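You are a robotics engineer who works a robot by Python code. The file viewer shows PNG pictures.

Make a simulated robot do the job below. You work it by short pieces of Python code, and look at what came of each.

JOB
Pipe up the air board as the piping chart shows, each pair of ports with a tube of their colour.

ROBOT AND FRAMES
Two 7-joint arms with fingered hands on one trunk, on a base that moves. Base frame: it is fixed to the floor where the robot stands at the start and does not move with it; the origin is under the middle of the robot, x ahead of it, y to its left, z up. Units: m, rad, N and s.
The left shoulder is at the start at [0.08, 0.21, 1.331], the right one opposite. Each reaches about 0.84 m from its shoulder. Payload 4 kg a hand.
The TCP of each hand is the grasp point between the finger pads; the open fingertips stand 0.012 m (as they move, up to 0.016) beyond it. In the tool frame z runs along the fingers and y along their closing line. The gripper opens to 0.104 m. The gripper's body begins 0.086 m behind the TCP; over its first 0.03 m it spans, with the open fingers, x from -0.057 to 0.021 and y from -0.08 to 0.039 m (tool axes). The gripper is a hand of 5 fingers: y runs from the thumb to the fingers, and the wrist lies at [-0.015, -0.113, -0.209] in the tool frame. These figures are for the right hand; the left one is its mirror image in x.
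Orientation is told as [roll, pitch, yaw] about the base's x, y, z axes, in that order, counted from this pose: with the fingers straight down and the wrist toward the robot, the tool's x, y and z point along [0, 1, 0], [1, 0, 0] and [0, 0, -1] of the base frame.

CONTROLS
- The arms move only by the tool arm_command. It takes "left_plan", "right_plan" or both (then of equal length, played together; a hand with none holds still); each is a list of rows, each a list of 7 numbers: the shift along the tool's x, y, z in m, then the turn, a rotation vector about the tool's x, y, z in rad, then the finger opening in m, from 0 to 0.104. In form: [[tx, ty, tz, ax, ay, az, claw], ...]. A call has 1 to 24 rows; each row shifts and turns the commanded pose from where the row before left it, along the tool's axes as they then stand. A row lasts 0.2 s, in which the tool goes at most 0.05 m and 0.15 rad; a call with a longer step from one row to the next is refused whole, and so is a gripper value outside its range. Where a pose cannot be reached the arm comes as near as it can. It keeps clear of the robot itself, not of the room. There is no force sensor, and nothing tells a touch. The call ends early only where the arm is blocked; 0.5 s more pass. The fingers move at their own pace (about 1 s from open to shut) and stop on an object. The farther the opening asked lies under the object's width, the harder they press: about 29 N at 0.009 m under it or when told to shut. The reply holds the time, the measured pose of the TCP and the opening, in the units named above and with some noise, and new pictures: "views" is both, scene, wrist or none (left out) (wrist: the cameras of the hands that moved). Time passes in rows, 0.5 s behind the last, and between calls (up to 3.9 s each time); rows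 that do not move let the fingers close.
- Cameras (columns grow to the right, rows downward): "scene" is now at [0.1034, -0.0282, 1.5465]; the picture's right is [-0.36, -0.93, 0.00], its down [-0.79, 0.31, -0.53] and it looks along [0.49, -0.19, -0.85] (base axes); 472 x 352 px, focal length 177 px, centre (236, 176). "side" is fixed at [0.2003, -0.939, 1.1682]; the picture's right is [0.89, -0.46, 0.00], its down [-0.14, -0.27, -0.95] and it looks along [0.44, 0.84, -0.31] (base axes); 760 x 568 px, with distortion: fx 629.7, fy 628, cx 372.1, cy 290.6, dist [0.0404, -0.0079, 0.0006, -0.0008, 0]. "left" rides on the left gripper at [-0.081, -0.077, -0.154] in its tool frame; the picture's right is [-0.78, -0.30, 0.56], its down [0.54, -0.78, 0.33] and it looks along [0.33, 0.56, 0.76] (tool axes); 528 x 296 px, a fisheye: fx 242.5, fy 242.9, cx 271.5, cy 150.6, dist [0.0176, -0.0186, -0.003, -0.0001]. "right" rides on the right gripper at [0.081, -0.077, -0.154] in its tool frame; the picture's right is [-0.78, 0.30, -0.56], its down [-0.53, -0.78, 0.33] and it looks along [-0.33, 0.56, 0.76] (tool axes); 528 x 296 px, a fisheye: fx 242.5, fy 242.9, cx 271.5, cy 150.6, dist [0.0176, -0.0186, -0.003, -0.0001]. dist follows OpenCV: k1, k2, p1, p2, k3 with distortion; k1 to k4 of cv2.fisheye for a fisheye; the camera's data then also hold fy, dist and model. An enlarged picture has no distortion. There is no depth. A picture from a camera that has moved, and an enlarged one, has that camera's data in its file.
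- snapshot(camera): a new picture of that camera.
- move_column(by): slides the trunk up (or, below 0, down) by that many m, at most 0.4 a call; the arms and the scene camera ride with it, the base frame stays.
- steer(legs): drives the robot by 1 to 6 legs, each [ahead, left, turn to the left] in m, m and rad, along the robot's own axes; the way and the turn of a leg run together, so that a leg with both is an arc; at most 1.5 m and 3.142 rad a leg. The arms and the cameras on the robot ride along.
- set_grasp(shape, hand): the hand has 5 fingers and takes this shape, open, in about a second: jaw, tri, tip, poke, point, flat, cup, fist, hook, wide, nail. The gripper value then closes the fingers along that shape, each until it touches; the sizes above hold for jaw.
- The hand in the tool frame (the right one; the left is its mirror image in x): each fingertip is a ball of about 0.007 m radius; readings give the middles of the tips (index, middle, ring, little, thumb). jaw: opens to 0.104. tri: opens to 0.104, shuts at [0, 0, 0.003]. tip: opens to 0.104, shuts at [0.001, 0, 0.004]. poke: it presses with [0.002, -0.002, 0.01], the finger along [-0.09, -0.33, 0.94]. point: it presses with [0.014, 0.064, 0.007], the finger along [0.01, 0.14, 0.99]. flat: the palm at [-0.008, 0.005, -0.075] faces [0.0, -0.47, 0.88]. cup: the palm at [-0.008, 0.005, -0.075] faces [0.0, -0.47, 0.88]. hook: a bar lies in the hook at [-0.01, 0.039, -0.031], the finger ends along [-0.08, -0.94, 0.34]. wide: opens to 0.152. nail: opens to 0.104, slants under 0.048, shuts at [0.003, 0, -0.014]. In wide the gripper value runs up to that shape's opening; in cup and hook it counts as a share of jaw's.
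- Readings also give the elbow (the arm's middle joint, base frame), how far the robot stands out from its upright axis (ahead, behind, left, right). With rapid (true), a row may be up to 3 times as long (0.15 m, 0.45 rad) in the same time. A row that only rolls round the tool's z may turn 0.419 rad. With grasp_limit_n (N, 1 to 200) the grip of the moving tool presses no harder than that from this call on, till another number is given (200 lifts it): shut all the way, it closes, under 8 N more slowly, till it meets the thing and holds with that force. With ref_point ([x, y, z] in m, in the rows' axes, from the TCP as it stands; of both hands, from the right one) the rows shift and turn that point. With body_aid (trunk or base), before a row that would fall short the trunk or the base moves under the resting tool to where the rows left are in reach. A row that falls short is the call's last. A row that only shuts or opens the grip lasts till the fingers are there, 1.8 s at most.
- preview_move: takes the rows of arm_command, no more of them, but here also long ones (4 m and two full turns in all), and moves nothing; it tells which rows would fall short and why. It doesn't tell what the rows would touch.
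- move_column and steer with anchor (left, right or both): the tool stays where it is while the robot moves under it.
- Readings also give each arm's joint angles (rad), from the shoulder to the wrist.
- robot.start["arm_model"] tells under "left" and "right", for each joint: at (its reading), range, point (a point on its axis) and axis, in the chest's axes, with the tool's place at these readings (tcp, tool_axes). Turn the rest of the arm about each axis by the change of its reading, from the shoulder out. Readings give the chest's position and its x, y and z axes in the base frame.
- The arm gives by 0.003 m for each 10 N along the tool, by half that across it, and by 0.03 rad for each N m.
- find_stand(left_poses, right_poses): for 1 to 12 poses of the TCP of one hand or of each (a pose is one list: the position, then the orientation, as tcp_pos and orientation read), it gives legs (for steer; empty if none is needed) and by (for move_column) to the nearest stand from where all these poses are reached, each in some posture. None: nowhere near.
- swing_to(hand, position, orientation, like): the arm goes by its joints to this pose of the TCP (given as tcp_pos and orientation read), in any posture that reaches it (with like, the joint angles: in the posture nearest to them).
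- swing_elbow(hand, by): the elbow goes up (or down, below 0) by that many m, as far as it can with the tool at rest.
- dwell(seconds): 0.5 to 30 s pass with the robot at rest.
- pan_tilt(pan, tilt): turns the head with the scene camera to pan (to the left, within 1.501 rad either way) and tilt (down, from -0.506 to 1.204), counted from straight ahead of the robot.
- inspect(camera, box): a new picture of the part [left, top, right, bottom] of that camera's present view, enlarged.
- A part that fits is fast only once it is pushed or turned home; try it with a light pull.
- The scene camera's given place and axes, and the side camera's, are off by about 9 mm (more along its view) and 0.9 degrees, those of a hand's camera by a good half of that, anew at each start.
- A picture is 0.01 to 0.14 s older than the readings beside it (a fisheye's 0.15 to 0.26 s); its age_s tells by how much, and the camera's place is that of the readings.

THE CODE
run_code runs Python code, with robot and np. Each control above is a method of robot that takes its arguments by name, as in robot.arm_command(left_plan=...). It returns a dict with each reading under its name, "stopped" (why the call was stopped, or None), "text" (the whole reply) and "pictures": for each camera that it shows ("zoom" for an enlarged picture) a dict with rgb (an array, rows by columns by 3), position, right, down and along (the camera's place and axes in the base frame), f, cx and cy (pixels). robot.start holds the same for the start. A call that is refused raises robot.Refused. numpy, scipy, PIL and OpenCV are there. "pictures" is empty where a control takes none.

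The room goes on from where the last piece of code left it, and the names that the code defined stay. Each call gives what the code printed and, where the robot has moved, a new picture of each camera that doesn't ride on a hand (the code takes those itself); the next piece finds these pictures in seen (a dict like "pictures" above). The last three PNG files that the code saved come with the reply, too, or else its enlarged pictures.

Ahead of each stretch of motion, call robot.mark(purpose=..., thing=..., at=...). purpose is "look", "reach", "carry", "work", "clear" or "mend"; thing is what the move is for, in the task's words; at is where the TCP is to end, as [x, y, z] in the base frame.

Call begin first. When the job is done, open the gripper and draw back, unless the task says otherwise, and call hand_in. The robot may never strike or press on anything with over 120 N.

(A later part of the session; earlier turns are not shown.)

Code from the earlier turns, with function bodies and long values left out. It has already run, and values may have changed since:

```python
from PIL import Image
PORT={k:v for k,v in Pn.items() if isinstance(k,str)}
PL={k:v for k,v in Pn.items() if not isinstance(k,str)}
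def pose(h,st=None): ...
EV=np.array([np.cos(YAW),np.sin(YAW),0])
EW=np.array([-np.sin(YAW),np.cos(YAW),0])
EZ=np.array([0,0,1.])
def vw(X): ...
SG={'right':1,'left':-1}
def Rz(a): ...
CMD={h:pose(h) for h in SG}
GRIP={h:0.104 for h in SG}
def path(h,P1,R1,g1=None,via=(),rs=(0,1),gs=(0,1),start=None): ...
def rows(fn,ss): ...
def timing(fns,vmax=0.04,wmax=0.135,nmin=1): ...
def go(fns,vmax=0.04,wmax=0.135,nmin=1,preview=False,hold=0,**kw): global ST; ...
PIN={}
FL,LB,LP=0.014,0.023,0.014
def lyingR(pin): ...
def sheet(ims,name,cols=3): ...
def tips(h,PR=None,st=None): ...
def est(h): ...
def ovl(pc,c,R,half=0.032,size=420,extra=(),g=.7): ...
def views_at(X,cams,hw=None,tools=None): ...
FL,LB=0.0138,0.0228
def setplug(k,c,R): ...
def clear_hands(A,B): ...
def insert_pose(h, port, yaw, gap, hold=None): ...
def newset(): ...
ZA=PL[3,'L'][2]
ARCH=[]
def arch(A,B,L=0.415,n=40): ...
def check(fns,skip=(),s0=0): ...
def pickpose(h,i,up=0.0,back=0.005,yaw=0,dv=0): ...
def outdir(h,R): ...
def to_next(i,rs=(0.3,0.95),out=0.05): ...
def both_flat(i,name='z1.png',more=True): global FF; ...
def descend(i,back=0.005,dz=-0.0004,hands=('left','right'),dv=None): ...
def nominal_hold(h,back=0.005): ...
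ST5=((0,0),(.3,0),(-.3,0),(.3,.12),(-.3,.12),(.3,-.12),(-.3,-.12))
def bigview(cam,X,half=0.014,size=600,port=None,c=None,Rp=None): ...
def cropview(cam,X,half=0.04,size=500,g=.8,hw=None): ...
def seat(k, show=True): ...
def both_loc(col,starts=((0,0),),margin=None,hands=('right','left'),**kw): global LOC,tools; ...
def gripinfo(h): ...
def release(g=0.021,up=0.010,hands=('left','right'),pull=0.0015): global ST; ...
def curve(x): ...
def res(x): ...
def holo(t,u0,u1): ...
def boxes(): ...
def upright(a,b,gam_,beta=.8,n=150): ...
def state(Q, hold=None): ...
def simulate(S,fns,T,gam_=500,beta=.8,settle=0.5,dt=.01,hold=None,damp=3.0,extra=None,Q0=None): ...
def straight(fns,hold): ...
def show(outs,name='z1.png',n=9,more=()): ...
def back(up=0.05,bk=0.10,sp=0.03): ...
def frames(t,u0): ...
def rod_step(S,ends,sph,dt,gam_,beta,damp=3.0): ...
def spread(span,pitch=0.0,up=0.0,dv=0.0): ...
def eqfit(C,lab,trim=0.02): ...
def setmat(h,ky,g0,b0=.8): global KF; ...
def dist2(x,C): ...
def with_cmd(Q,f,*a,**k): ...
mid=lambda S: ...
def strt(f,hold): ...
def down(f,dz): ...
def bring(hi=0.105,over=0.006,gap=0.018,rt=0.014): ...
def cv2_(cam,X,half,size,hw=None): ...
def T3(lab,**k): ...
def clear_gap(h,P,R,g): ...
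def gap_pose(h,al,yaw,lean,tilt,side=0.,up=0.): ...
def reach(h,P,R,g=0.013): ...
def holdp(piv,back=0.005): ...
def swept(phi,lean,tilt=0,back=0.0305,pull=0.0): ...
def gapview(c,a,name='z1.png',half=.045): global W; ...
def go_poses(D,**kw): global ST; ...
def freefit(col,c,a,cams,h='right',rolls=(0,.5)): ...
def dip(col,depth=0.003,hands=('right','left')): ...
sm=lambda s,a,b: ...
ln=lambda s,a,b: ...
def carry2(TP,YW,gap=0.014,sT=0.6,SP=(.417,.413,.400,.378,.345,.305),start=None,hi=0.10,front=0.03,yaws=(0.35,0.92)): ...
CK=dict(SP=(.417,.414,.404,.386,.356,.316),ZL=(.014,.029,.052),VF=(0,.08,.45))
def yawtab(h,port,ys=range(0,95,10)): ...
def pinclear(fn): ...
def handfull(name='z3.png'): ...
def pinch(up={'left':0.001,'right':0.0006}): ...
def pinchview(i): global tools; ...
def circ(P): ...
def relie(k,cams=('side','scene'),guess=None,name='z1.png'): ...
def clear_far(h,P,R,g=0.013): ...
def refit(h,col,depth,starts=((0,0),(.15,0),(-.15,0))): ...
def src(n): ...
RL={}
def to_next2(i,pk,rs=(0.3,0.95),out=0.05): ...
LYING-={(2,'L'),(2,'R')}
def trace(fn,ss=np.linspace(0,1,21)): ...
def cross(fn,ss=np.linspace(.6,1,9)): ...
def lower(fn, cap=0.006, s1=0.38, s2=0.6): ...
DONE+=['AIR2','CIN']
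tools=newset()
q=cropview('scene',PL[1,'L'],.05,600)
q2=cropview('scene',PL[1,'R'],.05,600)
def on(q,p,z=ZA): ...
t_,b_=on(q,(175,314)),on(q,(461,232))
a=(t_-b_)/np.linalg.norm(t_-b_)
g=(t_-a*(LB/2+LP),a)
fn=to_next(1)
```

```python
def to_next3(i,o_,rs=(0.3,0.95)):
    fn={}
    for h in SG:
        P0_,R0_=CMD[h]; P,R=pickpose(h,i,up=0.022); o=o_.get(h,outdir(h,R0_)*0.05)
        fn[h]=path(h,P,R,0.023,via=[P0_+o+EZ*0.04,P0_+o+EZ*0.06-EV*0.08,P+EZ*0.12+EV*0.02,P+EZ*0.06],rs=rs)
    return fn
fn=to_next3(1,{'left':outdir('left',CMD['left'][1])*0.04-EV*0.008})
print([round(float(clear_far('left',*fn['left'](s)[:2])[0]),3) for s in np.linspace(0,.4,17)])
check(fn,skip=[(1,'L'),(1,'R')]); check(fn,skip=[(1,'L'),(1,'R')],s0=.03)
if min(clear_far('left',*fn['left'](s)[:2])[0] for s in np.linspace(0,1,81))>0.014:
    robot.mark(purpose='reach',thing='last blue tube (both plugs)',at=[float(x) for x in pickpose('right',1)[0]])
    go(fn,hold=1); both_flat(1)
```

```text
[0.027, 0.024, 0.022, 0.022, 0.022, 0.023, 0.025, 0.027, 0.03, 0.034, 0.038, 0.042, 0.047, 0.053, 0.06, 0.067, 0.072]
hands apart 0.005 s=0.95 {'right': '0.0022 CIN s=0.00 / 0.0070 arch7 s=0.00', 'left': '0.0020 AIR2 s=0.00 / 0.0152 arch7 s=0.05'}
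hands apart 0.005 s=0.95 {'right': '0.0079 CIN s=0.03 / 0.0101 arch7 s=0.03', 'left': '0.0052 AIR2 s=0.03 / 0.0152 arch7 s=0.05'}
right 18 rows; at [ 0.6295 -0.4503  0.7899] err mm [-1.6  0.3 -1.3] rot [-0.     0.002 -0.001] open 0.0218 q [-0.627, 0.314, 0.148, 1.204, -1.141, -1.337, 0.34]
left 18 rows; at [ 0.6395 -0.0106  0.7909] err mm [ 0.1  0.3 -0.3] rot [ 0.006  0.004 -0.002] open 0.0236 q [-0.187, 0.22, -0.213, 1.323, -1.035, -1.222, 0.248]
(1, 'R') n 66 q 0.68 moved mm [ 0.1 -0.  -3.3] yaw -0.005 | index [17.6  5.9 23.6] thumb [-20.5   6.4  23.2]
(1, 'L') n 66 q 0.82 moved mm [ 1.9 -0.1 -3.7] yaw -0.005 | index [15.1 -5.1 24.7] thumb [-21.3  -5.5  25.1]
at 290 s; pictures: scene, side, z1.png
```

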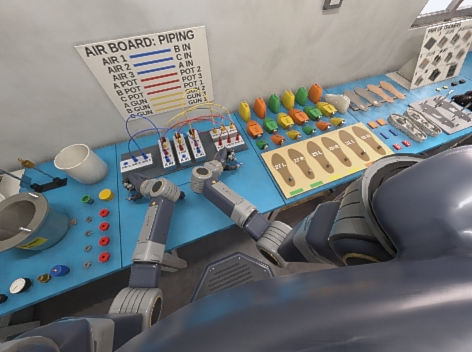

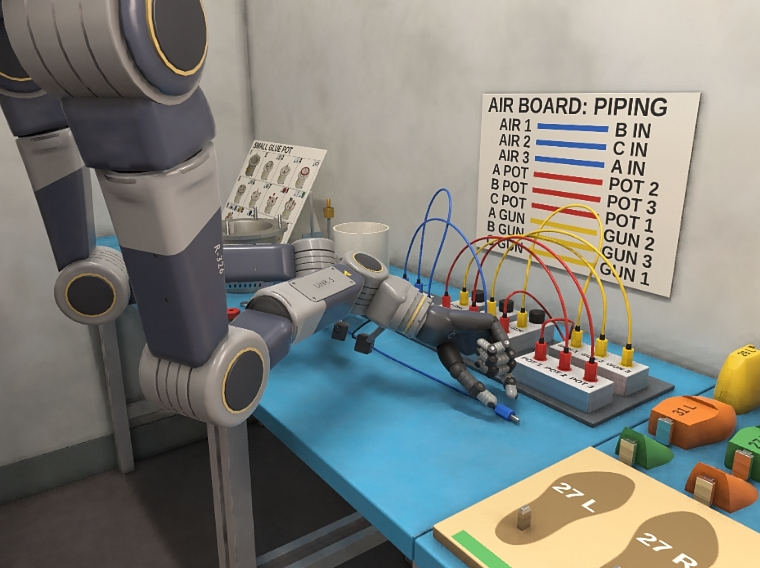

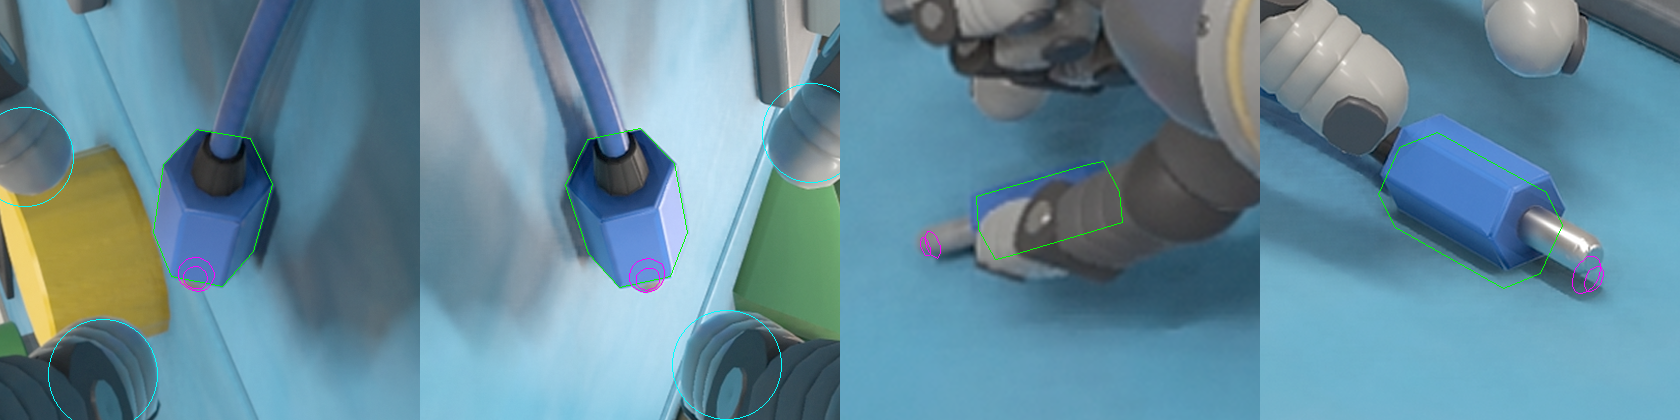

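```python
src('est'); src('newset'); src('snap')
both_flat(1)
for h in SG: print(h,vw(est(h)[0][0]),vw(pose(h)[0]),vw(CMD[h][0]))
tools=newset()
T=tips('right',tools['right']); v=views_at(T[4],['side'])[0]
Tl=tips('left',tools['left']); v2=views_at(Tl[4],['scene'])[0]
sheet([ovl(v,PL[1,'R'],lyingR(PIN[1,'R']),.035,800,extra=[(T[0],.0075),(T[4],.0075)]),ovl(v2,PL[1,'L'],lyingR(PIN[1,'L']),.045,800,extra=[(Tl[0],.0075),(Tl[4],.0075)])],'z2.png',2)
```

```text
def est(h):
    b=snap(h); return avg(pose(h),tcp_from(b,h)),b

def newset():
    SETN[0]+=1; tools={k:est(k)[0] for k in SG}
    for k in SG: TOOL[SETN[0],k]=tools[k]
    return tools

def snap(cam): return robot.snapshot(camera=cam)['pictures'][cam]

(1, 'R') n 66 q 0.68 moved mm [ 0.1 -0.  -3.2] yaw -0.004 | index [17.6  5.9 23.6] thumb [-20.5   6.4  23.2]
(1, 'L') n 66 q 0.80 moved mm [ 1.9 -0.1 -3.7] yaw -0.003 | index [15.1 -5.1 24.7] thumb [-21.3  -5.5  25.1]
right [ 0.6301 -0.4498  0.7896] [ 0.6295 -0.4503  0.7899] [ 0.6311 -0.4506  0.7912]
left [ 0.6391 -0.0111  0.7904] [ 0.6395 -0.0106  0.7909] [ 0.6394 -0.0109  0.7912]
at 290 s; pictures: z1.png, z2.png
```

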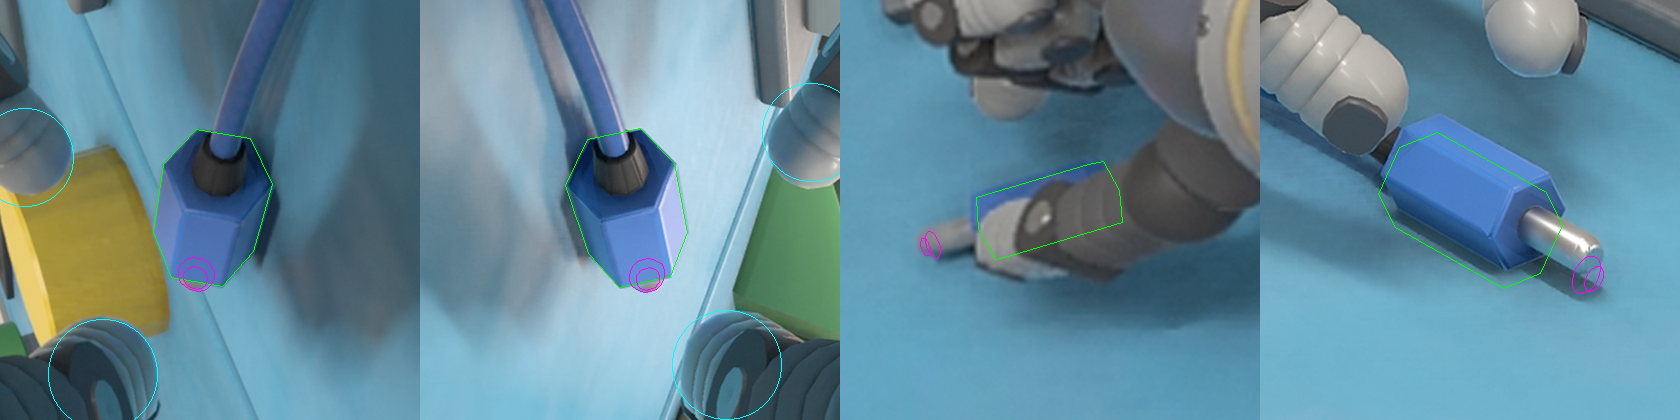

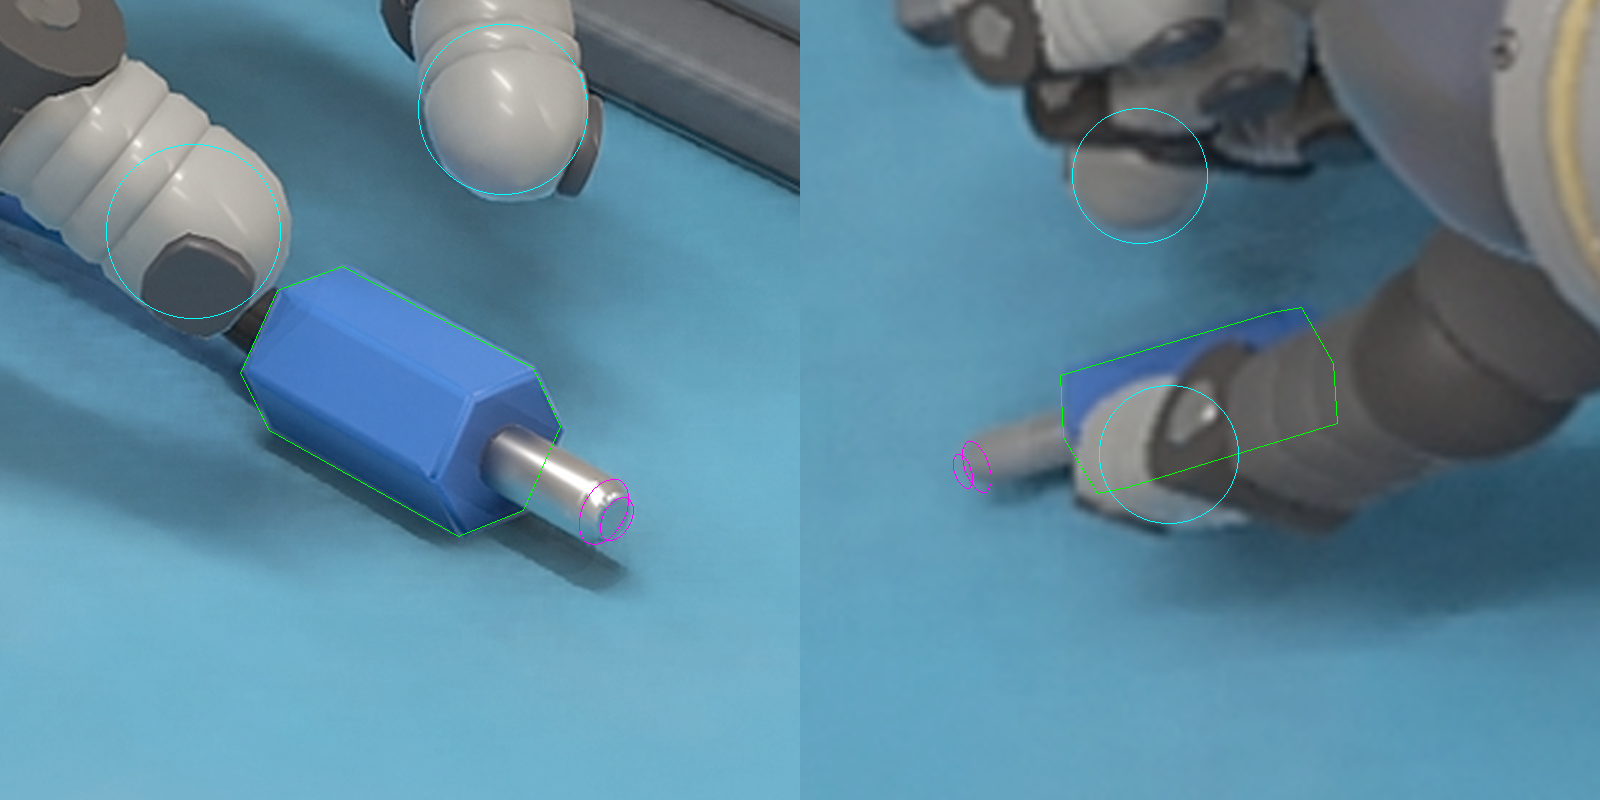

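```python
ST=robot.dwell(seconds=0.5)
both_flat(1)
for h in SG: print(h,vw(est(h)[0][0]),vw(pose(h)[0]),vw(CMD[h][0]))
```

```text
(1, 'R') n 66 q 0.67 moved mm [ 0.7 -0.   0.8] yaw -0.000 | index [17.3  5.5 20.1] thumb [-20.8   6.   19.7]
(1, 'L') n 67 q 0.84 moved mm [ 1.1 -0.  -1.1] yaw -0.009 | index [15.8 -5.  22.7] thumb [-20.5  -5.5  23.1]
right [ 0.6303 -0.4502  0.7902] [ 0.6294 -0.4504  0.7901] [ 0.6311 -0.4506  0.7912]
left [ 0.6391 -0.011   0.791 ] [ 0.6394 -0.0105  0.7911] [ 0.6394 -0.0109  0.7912]
at 290 s; pictures: scene, side, z1.png
```

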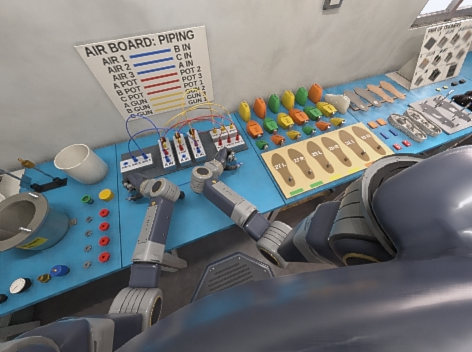

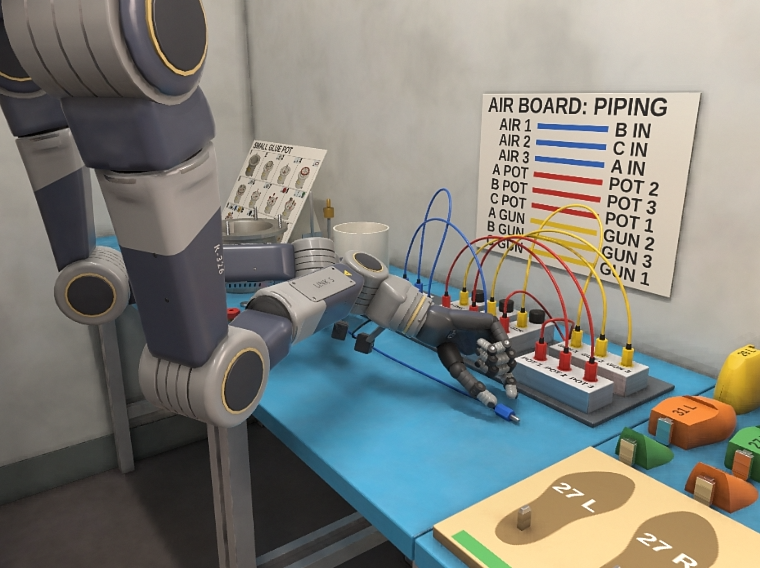

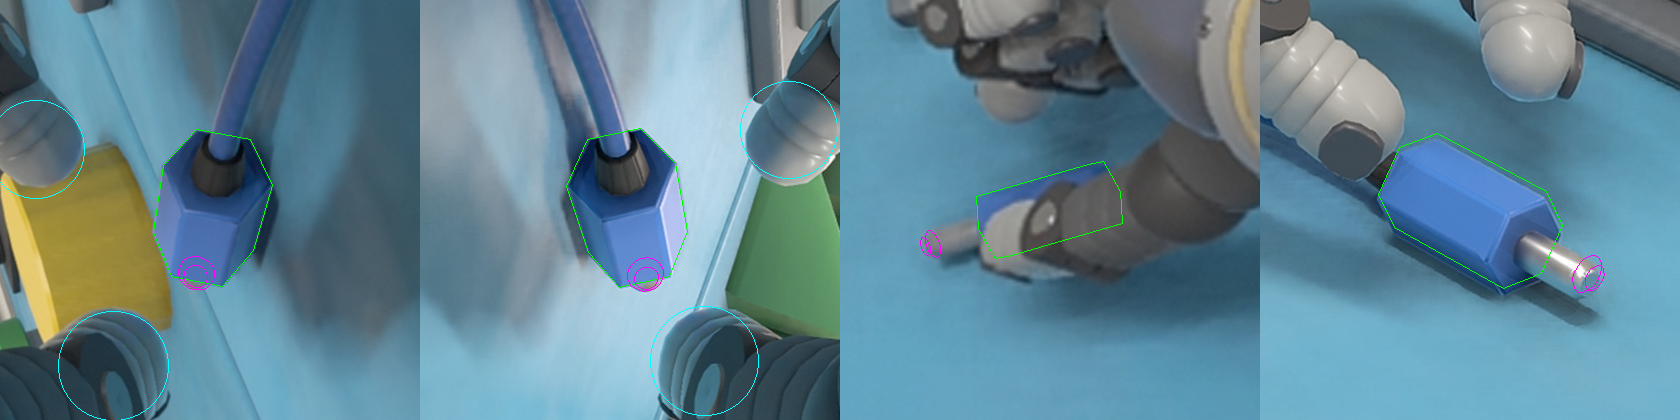

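```python
FF['left']=(FF['left'][0]+EZ*0.0008,*FF['left'][1:]); FF['right']=(FF['right'][0]-EZ*0.0004,*FF['right'][1:])
descend(1,back=0.0049,dz=-0.0003); both_flat(1)
```

```text
left at [ 0.6406 -0.0098  0.7705] err mm [0.1 1.1 1.9] rot [ 0.001 -0.002 -0.   ] open 0.0235 
right at [ 0.6327 -0.4493  0.7694] err mm [0.9 1.4 0.1] rot [-0.001 -0.001 -0.001] open 0.022 
(1, 'R') n 37 q 0.62 moved mm [ 2.  -0.  -0.5] yaw 0.011 | index [18.6  6.3  0.6] thumb [-19.1   6.3   1.8]
(1, 'L') n 39 q 0.69 moved mm [ 1.3 -0.  -1.1] yaw 0.027 | index [17.2 -3.7  1.2] thumb [-19.1  -4.2   1.5]
at 291 s; pictures: scene, side, z1.png
```

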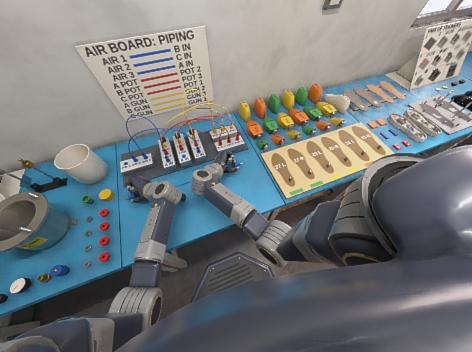

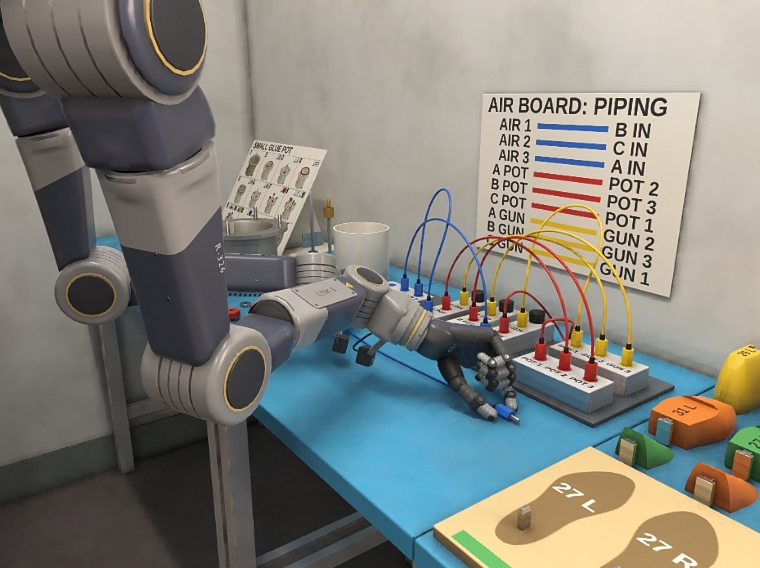

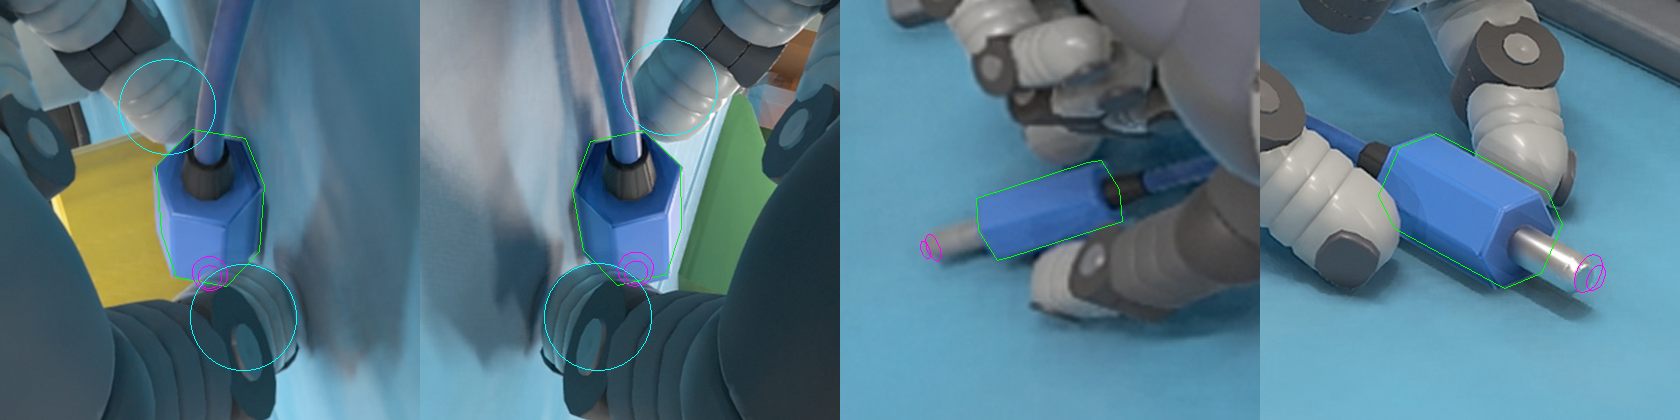

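```python
sh={'left':EV*0.0007-EW*0.001-EZ*0.0012,'right':-EW*0.001-EZ*0.0007}
D={h:[(CMD[h][0]+sh[h],CMD[h][1],GRIP[h]),(CMD[h][0]+sh[h],CMD[h][1],0.0),(CMD[h][0]+sh[h]+EZ*0.0003,CMD[h][1],0.0),(CMD[h][0]+sh[h]+EZ*0.0003,CMD[h][1],0.0)] for h in SG}
go_poses(D,grasp_limit_n=6); print(ST['left_fingertips'][0::4],ST['right_fingertips'][0::4]); pinchview(1)
```

```text
right at [ 0.6319 -0.4494  0.77  ] err [0.1 2.3 1.1] 0.0108 
left at [ 0.6432 -0.0116  0.7695] err [2.  0.2 1.8] 0.0107 
[[-0.0004, 0.0127, 0.0048], [0.0004, -0.0144, 0.0035]] [[-0.0002, 0.0146, 0.0048], [-0.0002, -0.0125, 0.0028]]
at 293 s; pictures: scene, side, z1.png
```

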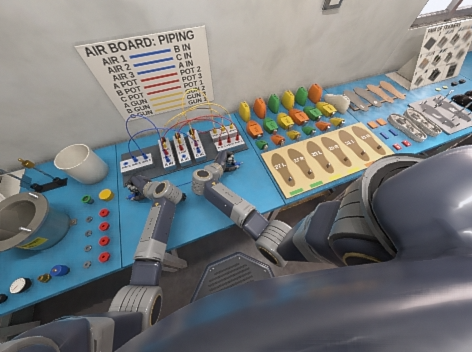

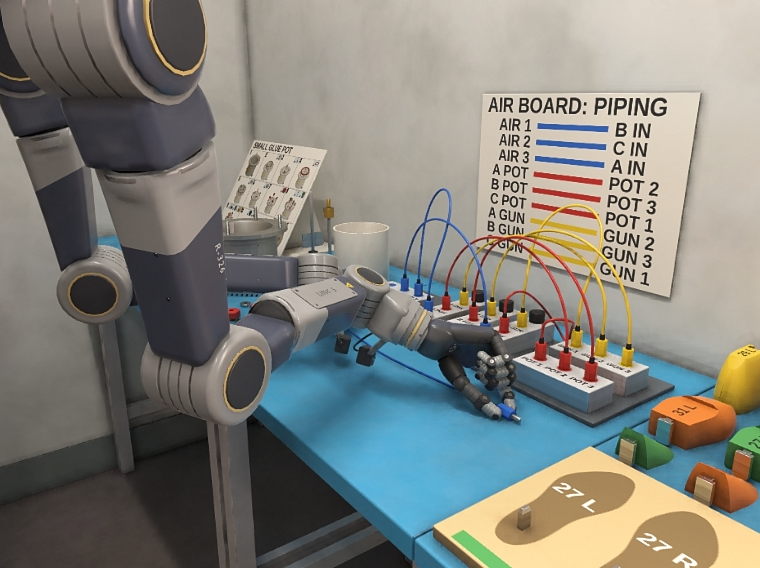

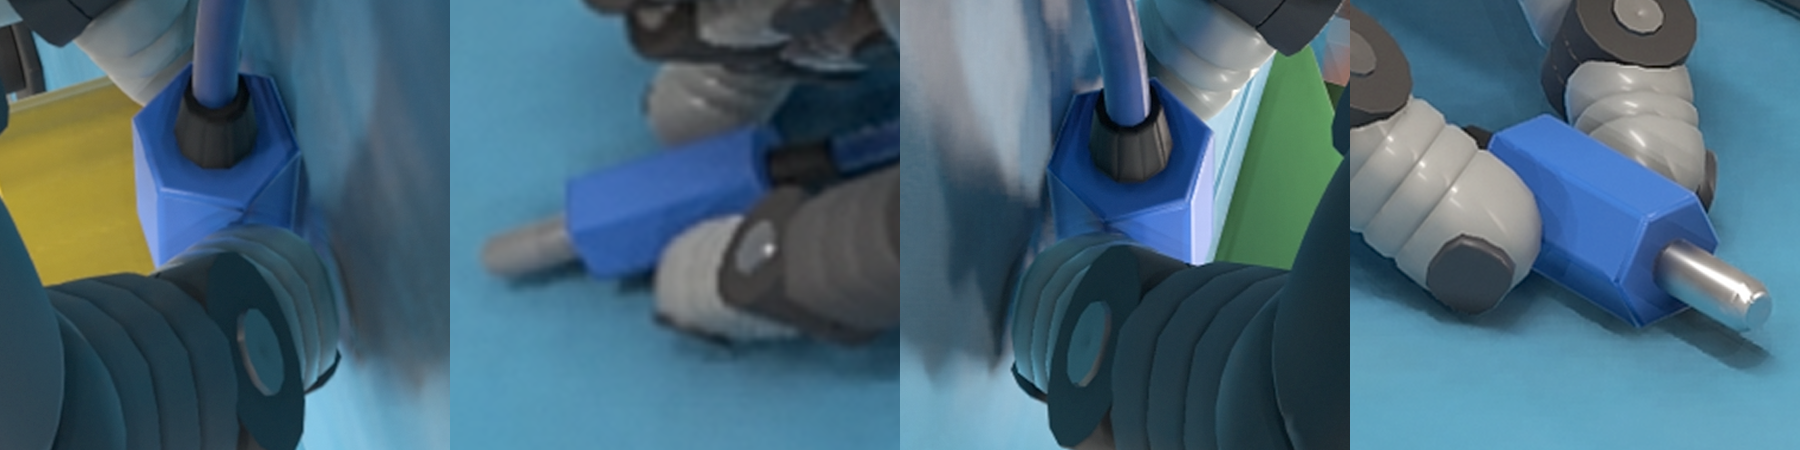

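```python
LYING-={(1,'L'),(1,'R')}
TP={'left':'AIR1','right':'BIN'}
for yl,yr,ys in [(40,60,(0.3,0.85)),(40,65,(0.3,0.8)),(42,68,(0.25,0.8))]:
    YW={'left':np.radians(yl),'right':np.radians(yr)}
    fn=lower(carry2(TP,YW,yaws=ys,gap=0.012,**CK)); print(yl,yr); check(fn,s0=.05); check(fn,s0=.4); pinclear(fn)
    print('cup/pot',np.round(np.min([clear_far('left',*fn['left'](s)[:2]) for s in np.linspace(0,1,81)],0),3))
trace(fn); cross(fn,np.linspace(.45,1,12)); go(fn,preview=True)
```

```text
40 60
hands apart 0.030 s=0.05 {'right': '0.0130 table s=0.05 / 0.0005 arch7 s=0.81', 'left': '0.0133 table s=0.05 / 0.0254 arch7 s=1.00'}
hands apart 0.106 s=1.00 {'right': '0.0157 CIN s=0.69 / 0.0003 arch7 s=0.80', 'left': '0.0234 cup s=0.97 / 0.0254 arch7 s=1.00'}
pin clearance (np.float64(4.7), 'right', np.float64(0.03)) (np.float64(9.0), 'right', np.float64(1.0))
cup/pot [0.023 0.075]
40 65
hands apart 0.030 s=0.05 {'right': '0.0130 table s=0.05 / 0.0053 arch7 s=0.83', 'left': '0.0133 table s=0.05 / 0.0254 arch7 s=1.00'}
hands apart 0.099 s=1.00 {'right': '0.0159 CIN s=0.69 / 0.0053 arch7 s=0.83', 'left': '0.0234 cup s=0.97 / 0.0254 arch7 s=1.00'}
pin clearance (np.float64(4.7), 'right', np.float64(0.03)) (np.float64(9.0), 'right', np.float64(1.0))
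cup/pot [0.023 0.079]
42 68
hands apart 0.030 s=0.05 {'right': '0.0130 table s=0.05 / 0.0068 arch7 s=0.74', 'left': '0.0133 table s=0.05 / 0.0249 arch7 s=1.00'}
hands apart 0.093 s=1.00 {'right': '0.0161 CIN s=0.69 / 0.0068 arch7 s=0.73', 'left': '0.0241 AIR2 s=1.00 / 0.0249 arch7 s=1.00'}
pin clearance (np.float64(4.7), 'right', np.float64(0.03)) (np.float64(9.0), 'right', np.float64(1.0))
cup/pot [0.026 0.084]
0.00 [ 0.644 -0.012  0.77 ] [ 0.03  0.82 -0.57] [ 0.633 -0.45   0.77 ] [-0.02 -0.82 -0.57] span 0.438
0.05 [ 0.644 -0.012  0.775] [ 0.03  0.74 -0.67] [ 0.633 -0.449  0.775] [-0.02 -0.74 -0.68] span 0.437
0.10 [ 0.644 -0.012  0.781] [ 0.02  0.65 -0.76] [ 0.633 -0.448  0.781] [-0.01 -0.64 -0.77] span 0.436
0.15 [ 0.644 -0.012  0.787] [ 0.02  0.54 -0.84] [ 0.634 -0.445  0.786] [-0.01 -0.54 -0.84] span 0.433
0.20 [ 0.646 -0.012  0.793] [ 0.02  0.43 -0.9 ] [ 0.636 -0.44   0.793] [-0.01 -0.42 -0.91] span 0.428
0.25 [ 0.649 -0.011  0.799] [ 0.01  0.31 -0.95] [ 0.639 -0.432  0.798] [-0.01 -0.3  -0.95] span 0.421
0.30 [ 0.653 -0.008  0.804] [-0.    0.18 -0.98] [ 0.642 -0.421  0.804] [-0.02 -0.17 -0.98] span 0.413
0.35 [ 0.658 -0.006  0.812] [-0.    0.05 -1.  ] [ 0.648 -0.408  0.812] [-0.01 -0.04 -1.  ] span 0.402
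0.40 [ 0.666 -0.005  0.826] [ 0.02 -0.08 -1.  ] [ 0.656 -0.394  0.826] [ 0.03  0.08 -1.  ] span 0.389
0.45 [ 0.677 -0.004  0.846] [ 0.05 -0.21 -0.98] [ 0.666 -0.378  0.846] [ 0.09  0.2  -0.98] span 0.374
0.50 [ 0.69  -0.004  0.852] [ 0.11 -0.32 -0.94] [ 0.675 -0.36   0.852] [ 0.18  0.29 -0.94] span 0.356
0.55 [ 0.704 -0.004  0.852] [ 0.17 -0.42 -0.89] [ 0.684 -0.339  0.852] [ 0.28  0.37 -0.89] span 0.336
0.60 [ 0.719 -0.003  0.852] [ 0.25 -0.51 -0.82] [ 0.693 -0.319  0.852] [ 0.4   0.41 -0.82] span 0.317
0.65 [ 0.735 -0.001  0.852] [ 0.29 -0.49 -0.82] [ 0.703 -0.303  0.852] [ 0.44  0.37 -0.82] span 0.303
0.70 [ 0.751 -0.001  0.852] [ 0.32 -0.47 -0.82] [ 0.712 -0.289  0.852] [ 0.48  0.32 -0.82] span 0.290
0.75 [ 0.764 -0.002  0.852] [ 0.35 -0.45 -0.82] [ 0.72  -0.277  0.852] [ 0.51  0.27 -0.82] span 0.279
0.80 [ 0.774 -0.003  0.852] [ 0.38 -0.42 -0.82] [ 0.726 -0.267  0.852] [ 0.53  0.21 -0.82] span 0.269
0.85 [ 0.782 -0.003  0.852] [ 0.38 -0.43 -0.82] [ 0.731 -0.259  0.852] [ 0.53  0.21 -0.82] span 0.261
0.90 [ 0.787 -0.004  0.852] [ 0.38 -0.43 -0.82] [ 0.734 -0.253  0.852] [ 0.53  0.21 -0.82] span 0.255
0.95 [ 0.789 -0.005  0.851] [ 0.38 -0.43 -0.82] [ 0.736 -0.249  0.851] [ 0.53  0.21 -0.82] span 0.251
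1.00 [ 0.79  -0.006  0.846] [ 0.38 -0.43 -0.82] [ 0.737 -0.247  0.846] [ 0.53  0.21 -0.82] span 0.247
0.45 plugs [0.676 0.001 0.827] [ 0.663 -0.383  0.827] tube at w-.175 [ 0.67  -0.178  0.883] [np.float64(0.093), np.float64(0.107), np.float64(0.113), np.float64(0.067), np.float64(0.075)]
0.50 plugs [ 0.689 -0.     0.832] [ 0.673 -0.362  0.832] tube at w-.175 [ 0.682 -0.171  0.923] [np.float64(0.093), np.float64(0.095), np.float64(0.1), np.float64(0.053), np.float64(0.068)]
0.55 plugs [ 0.703 -0.003  0.832] [ 0.683 -0.339  0.832] tube at w-.175 [ 0.693 -0.171  0.95 ] [np.float64(0.101), np.float64(0.082), np.float64(0.089), np.float64(0.042), np.float64(0.06)]
0.60 plugs [ 0.72  -0.005  0.832] [ 0.694 -0.318  0.832] tube at w-.175 [ 0.706 -0.172  0.968] [np.float64(0.092), np.float64(0.071), np.float64(0.078), np.float64(0.032), np.float64(0.046)]
0.65 plugs [ 0.736 -0.003  0.832] [ 0.704 -0.302  0.832] tube at w-.175 [ 0.718 -0.173  0.976] [np.float64(0.083), np.float64(0.062), np.float64(0.07), np.float64(0.022), np.float64(0.037)]
0.70 plugs [ 0.752 -0.003  0.832] [ 0.714 -0.288  0.832] tube at w-.175 [ 0.729 -0.176  0.981] [np.float64(0.078), np.float64(0.053), np.float64(0.061), np.float64(0.013), np.float64(0.03)]
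0.75 plugs [ 0.765 -0.004  0.832] [ 0.722 -0.276  0.832] tube at w-.175 [ 0.739 -0.171  0.987] [np.float64(0.076), np.float64(0.046), np.float64(0.054), np.float64(0.006), np.float64(0.025)]
0.80 plugs [ 0.775 -0.004  0.832] [ 0.728 -0.266  0.832] tube at w-.175 [ 0.744 -0.175  0.988] [np.float64(0.078), np.float64(0.041), np.float64(0.05), np.float64(0.002), np.float64(0.021)]
0.85 plugs [ 0.783 -0.004  0.832] [ 0.732 -0.258  0.832] tube at w-.175 [ 0.75  -0.171  0.991] [np.float64(0.08), np.float64(0.037), np.float64(0.047), np.float64(0.003), np.float64(0.017)]
0.90 plugs [ 0.788 -0.005  0.832] [ 0.736 -0.253  0.832] tube at w-.175 [ 0.752 -0.178  0.99 ] [np.float64(0.082), np.float64(0.034), np.float64(0.044), np.float64(0.005), np.float64(0.015)]
0.95 plugs [ 0.791 -0.006  0.832] [ 0.738 -0.249  0.832] tube at w-.175 [ 0.754 -0.176  0.991] [np.float64(0.084), np.float64(0.033), np.float64(0.043), np.float64(0.005), np.float64(0.014)]
1.00 plugs [ 0.791 -0.007  0.826] [ 0.739 -0.247  0.826] tube at w-.175 [ 0.754 -0.176  0.986] [np.float64(0.084), np.float64(0.032), np.float64(0.042), np.float64(0.007), np.float64(0.013)]
19 rows: every row is in reach
left fingertips at the last pose, as now bent (base frame): [[0.791, 0.116, 0.838], [0.752, 0.127, 0.878], [0.736, 0.137, 0.875], [0.726, 0.144, 0.873], [0.773, 0.096, 0.84]]
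right fingertips at the last pose, as now bent (base frame): [[0.774, -0.154, 0.84], [0.733, -0.157, 0.879], [0.715, -0.164, 0.877], [0.704, -0.169, 0.876], [0.76, -0.131, 0.841]]
at 293 s; pictures: scene, side
```

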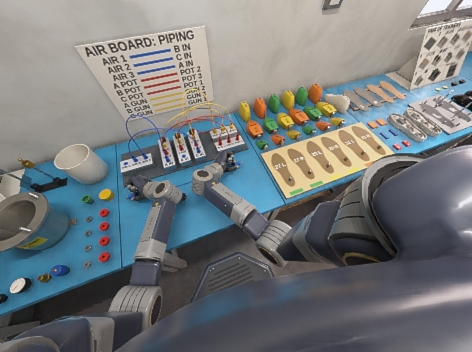

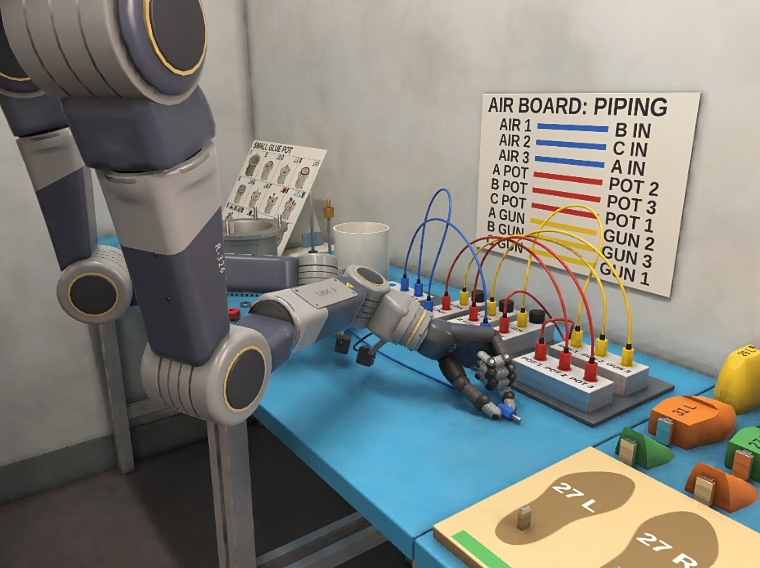

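```python
A=ARCH[7]; ARCH[7]=A-np.outer(((A[:,2]-0.831)/0.137).clip(0,1)**1.5*0.012,EV)
from scipy.interpolate import PchipInterpolator as PI_
def front(fn,amt):
    b=PI_([0,.42,.6,.75,.87,1.],[0,0,.55,1,.75,0]); return {h:(lambda s,f_=f_,a=amt[h]:(f_(s)[0]-EV*a*float(b(s)),*f_(s)[1:])) for h,f_ in fn.items()}
for yl,yr,ys in [(40,62,(0.3,0.85)),(40,66,(0.3,0.85)),(42,70,(0.3,0.85))]:
    YW={'left':np.radians(yl),'right':np.radians(yr)}
    fn=front(lower(carry2(TP,YW,yaws=ys,gap=0.012,**CK)),{'left':0.018,'right':0.024}); print(yl,yr); check(fn,s0=.4); pinclear(fn)
    print('cup/pot',np.round(np.min([clear_far('left',*fn['left'](s)[:2]) for s in np.linspace(0,1,81)],0),3)); yawtab('right','BIN',[yr])
YW={'left':np.radians(40),'right':np.radians(66)}
fn=front(lower(carry2(TP,YW,yaws=(0.3,0.85),gap=0.012,**CK)),{'left':0.018,'right':0.024}); trace(fn,np.linspace(.4,1,13)); go(fn,preview=True)
```

```text
40 62
hands apart 0.103 s=1.00 {'right': '0.0264 BPOT s=1.00 / 0.0036 arch7 s=1.00', 'left': '0.0237 cup s=1.00 / 0.0253 arch7 s=1.00'}
pin clearance (np.float64(4.7), 'right', np.float64(0.03)) (np.float64(9.0), 'right', np.float64(1.0))
cup/pot [0.024 0.075]
   right BIN 62 0.0091 B 0.0092 arch7
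40 66
hands apart 0.098 s=1.00 {'right': '0.0273 BPOT s=1.00 / 0.0061 arch7 s=1.00', 'left': '0.0237 cup s=1.00 / 0.0253 arch7 s=1.00'}
pin clearance (np.float64(4.7), 'right', np.float64(0.03)) (np.float64(9.0), 'right', np.float64(1.0))
cup/pot [0.024 0.075]
   right BIN 66 0.0091 B 0.0121 arch7
42 70
hands apart 0.091 s=1.00 {'right': '0.0282 BPOT s=1.00 / 0.0087 arch7 s=1.00', 'left': '0.0241 AIR2 s=1.00 / 0.0249 arch7 s=1.00'}
pin clearance (np.float64(4.7), 'right', np.float64(0.03)) (np.float64(9.0), 'right', np.float64(1.0))
cup/pot [0.027 0.077]
   right BIN 70 0.0091 B 0.0150 arch7
0.40 [ 0.667 -0.005  0.826] [ 0.01 -0.08 -1.  ] [ 0.657 -0.394  0.826] [ 0.02  0.09 -1.  ] span 0.390
0.45 [ 0.677 -0.004  0.846] [ 0.04 -0.21 -0.98] [ 0.666 -0.378  0.846] [ 0.07  0.21 -0.98] span 0.374
0.50 [ 0.687 -0.003  0.852] [ 0.08 -0.33 -0.94] [ 0.671 -0.36   0.852] [ 0.14  0.31 -0.94] span 0.357
0.55 [ 0.697 -0.003  0.852] [ 0.14 -0.44 -0.89] [ 0.675 -0.339  0.852] [ 0.24  0.4  -0.89] span 0.336
0.60 [ 0.709 -0.003  0.852] [ 0.21 -0.53 -0.82] [ 0.68  -0.319  0.852] [ 0.34  0.46 -0.82] span 0.317
0.65 [ 0.722 -0.001  0.852] [ 0.24 -0.52 -0.82] [ 0.685 -0.303  0.852] [ 0.39  0.42 -0.82] span 0.304
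0.70 [ 0.734 -0.001  0.852] [ 0.27 -0.5  -0.82] [ 0.69  -0.289  0.852] [ 0.43  0.38 -0.82] span 0.291
0.75 [ 0.746 -0.002  0.852] [ 0.31 -0.48 -0.82] [ 0.697 -0.278  0.852] [ 0.47  0.34 -0.82] span 0.280
0.80 [ 0.757 -0.003  0.852] [ 0.34 -0.46 -0.82] [ 0.703 -0.267  0.852] [ 0.5   0.29 -0.82] span 0.270
0.85 [ 0.767 -0.003  0.852] [ 0.37 -0.44 -0.82] [ 0.711 -0.259  0.852] [ 0.52  0.23 -0.82] span 0.262
0.90 [ 0.776 -0.004  0.852] [ 0.37 -0.44 -0.82] [ 0.719 -0.253  0.852] [ 0.52  0.23 -0.82] span 0.256
0.95 [ 0.783 -0.005  0.851] [ 0.37 -0.44 -0.82] [ 0.728 -0.249  0.851] [ 0.52  0.23 -0.82] span 0.251
1.00 [ 0.79  -0.005  0.846] [ 0.37 -0.44 -0.82] [ 0.737 -0.247  0.846] [ 0.52  0.23 -0.82] span 0.247
19 rows: every row is in reach
left fingertips at the last pose, as now bent (base frame): [[0.791, 0.116, 0.838], [0.752, 0.128, 0.878], [0.737, 0.138, 0.874], [0.727, 0.146, 0.873], [0.773, 0.096, 0.84]]
right fingertips at the last pose, as now bent (base frame): [[0.775, -0.154, 0.84], [0.734, -0.158, 0.879], [0.716, -0.165, 0.877], [0.705, -0.171, 0.876], [0.76, -0.131, 0.841]]
at 293 s; pictures: scene, side
```

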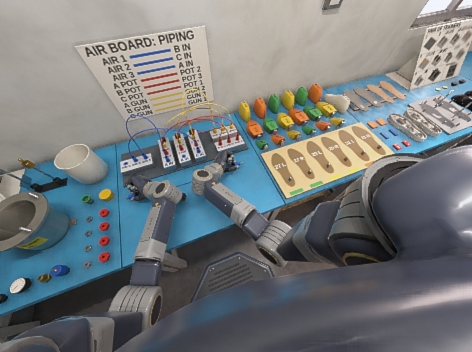

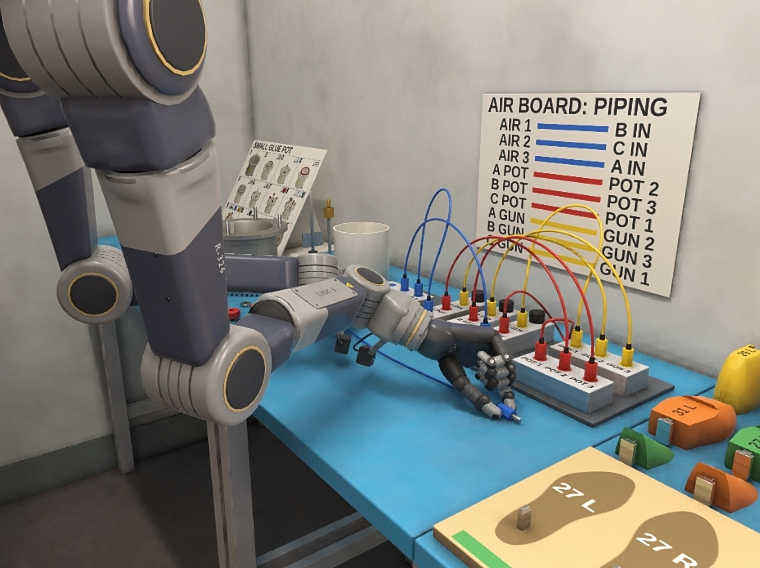

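```python
pl={h:rows(fn[h],list(timing(fn)))+[[*map(float,fn[h](1.)[1].T@(-EZ*0.036)),0,0,0,0.0]] for h in SG}
t=robot.preview_move(**{h+'_plan':p for h,p in pl.items()})['text']; print(t.split('\n')[0])
if 'every row is in reach' in t:
    robot.mark(purpose='carry',thing='blue tube to AIR 1 and B IN',at=[float(x) for x in fn['right'](1.)[0]])
    go(fn,hold=2)
    both_loc('b',ST5)
    for h in SG: gripinfo(h)
    handfull()
```

```text
every row is in reach
right 21 rows; at [ 0.7373 -0.2484  0.8425] err mm [-0.1 -1.1 -3.1] rot [0.003 0.003 0.004] open 0.0086 q [-0.838, 0.674, 0.407, 1.021, -0.991, -1.201, 1.965]
left 21 rows; at [ 0.788  -0.0028  0.8429] err mm [-1.8  2.6 -2.8] rot [-0.002  0.005  0.002] open 0.0103 q [0.007, 0.534, 0.281, 1.21, 0.07, -0.892, 0.581]
right score 0.74 centre [-2.6  0.5  8.6] tip [-17.6  -0.1  29.1] pivot 36.2 skew -1.4 roll -5 | world axis [-0.033  0.015 -0.999]
   BIN tip offset mm [ 1.1 -1.   9.4] ['right', 'side'] [[0.2, 0.6], [0.0, 0.0]]
left score 0.81 centre [ 2.  -1.3  7.4] tip [17.5  0.1 27.4] pivot 37.9 skew 3.0 roll 13 | world axis [ 0.003  0.07  -0.998]
   AIR1 tip offset mm [-1.8  3.5 10. ] ['left', 'side'] [[1.0, -0.5], [-0.0, 0.0]]
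right pinch 16.5 mm above the front face, outward of axis 0.7 axis at pinch over port [ 2.1 -1.5 39.9]
left pinch 15.6 mm above the front face, outward of axis 0.4 axis at pinch over port [-1.8  1.4 39.6]
at 298 s; pictures: scene, side, z1.png, z3.png
```

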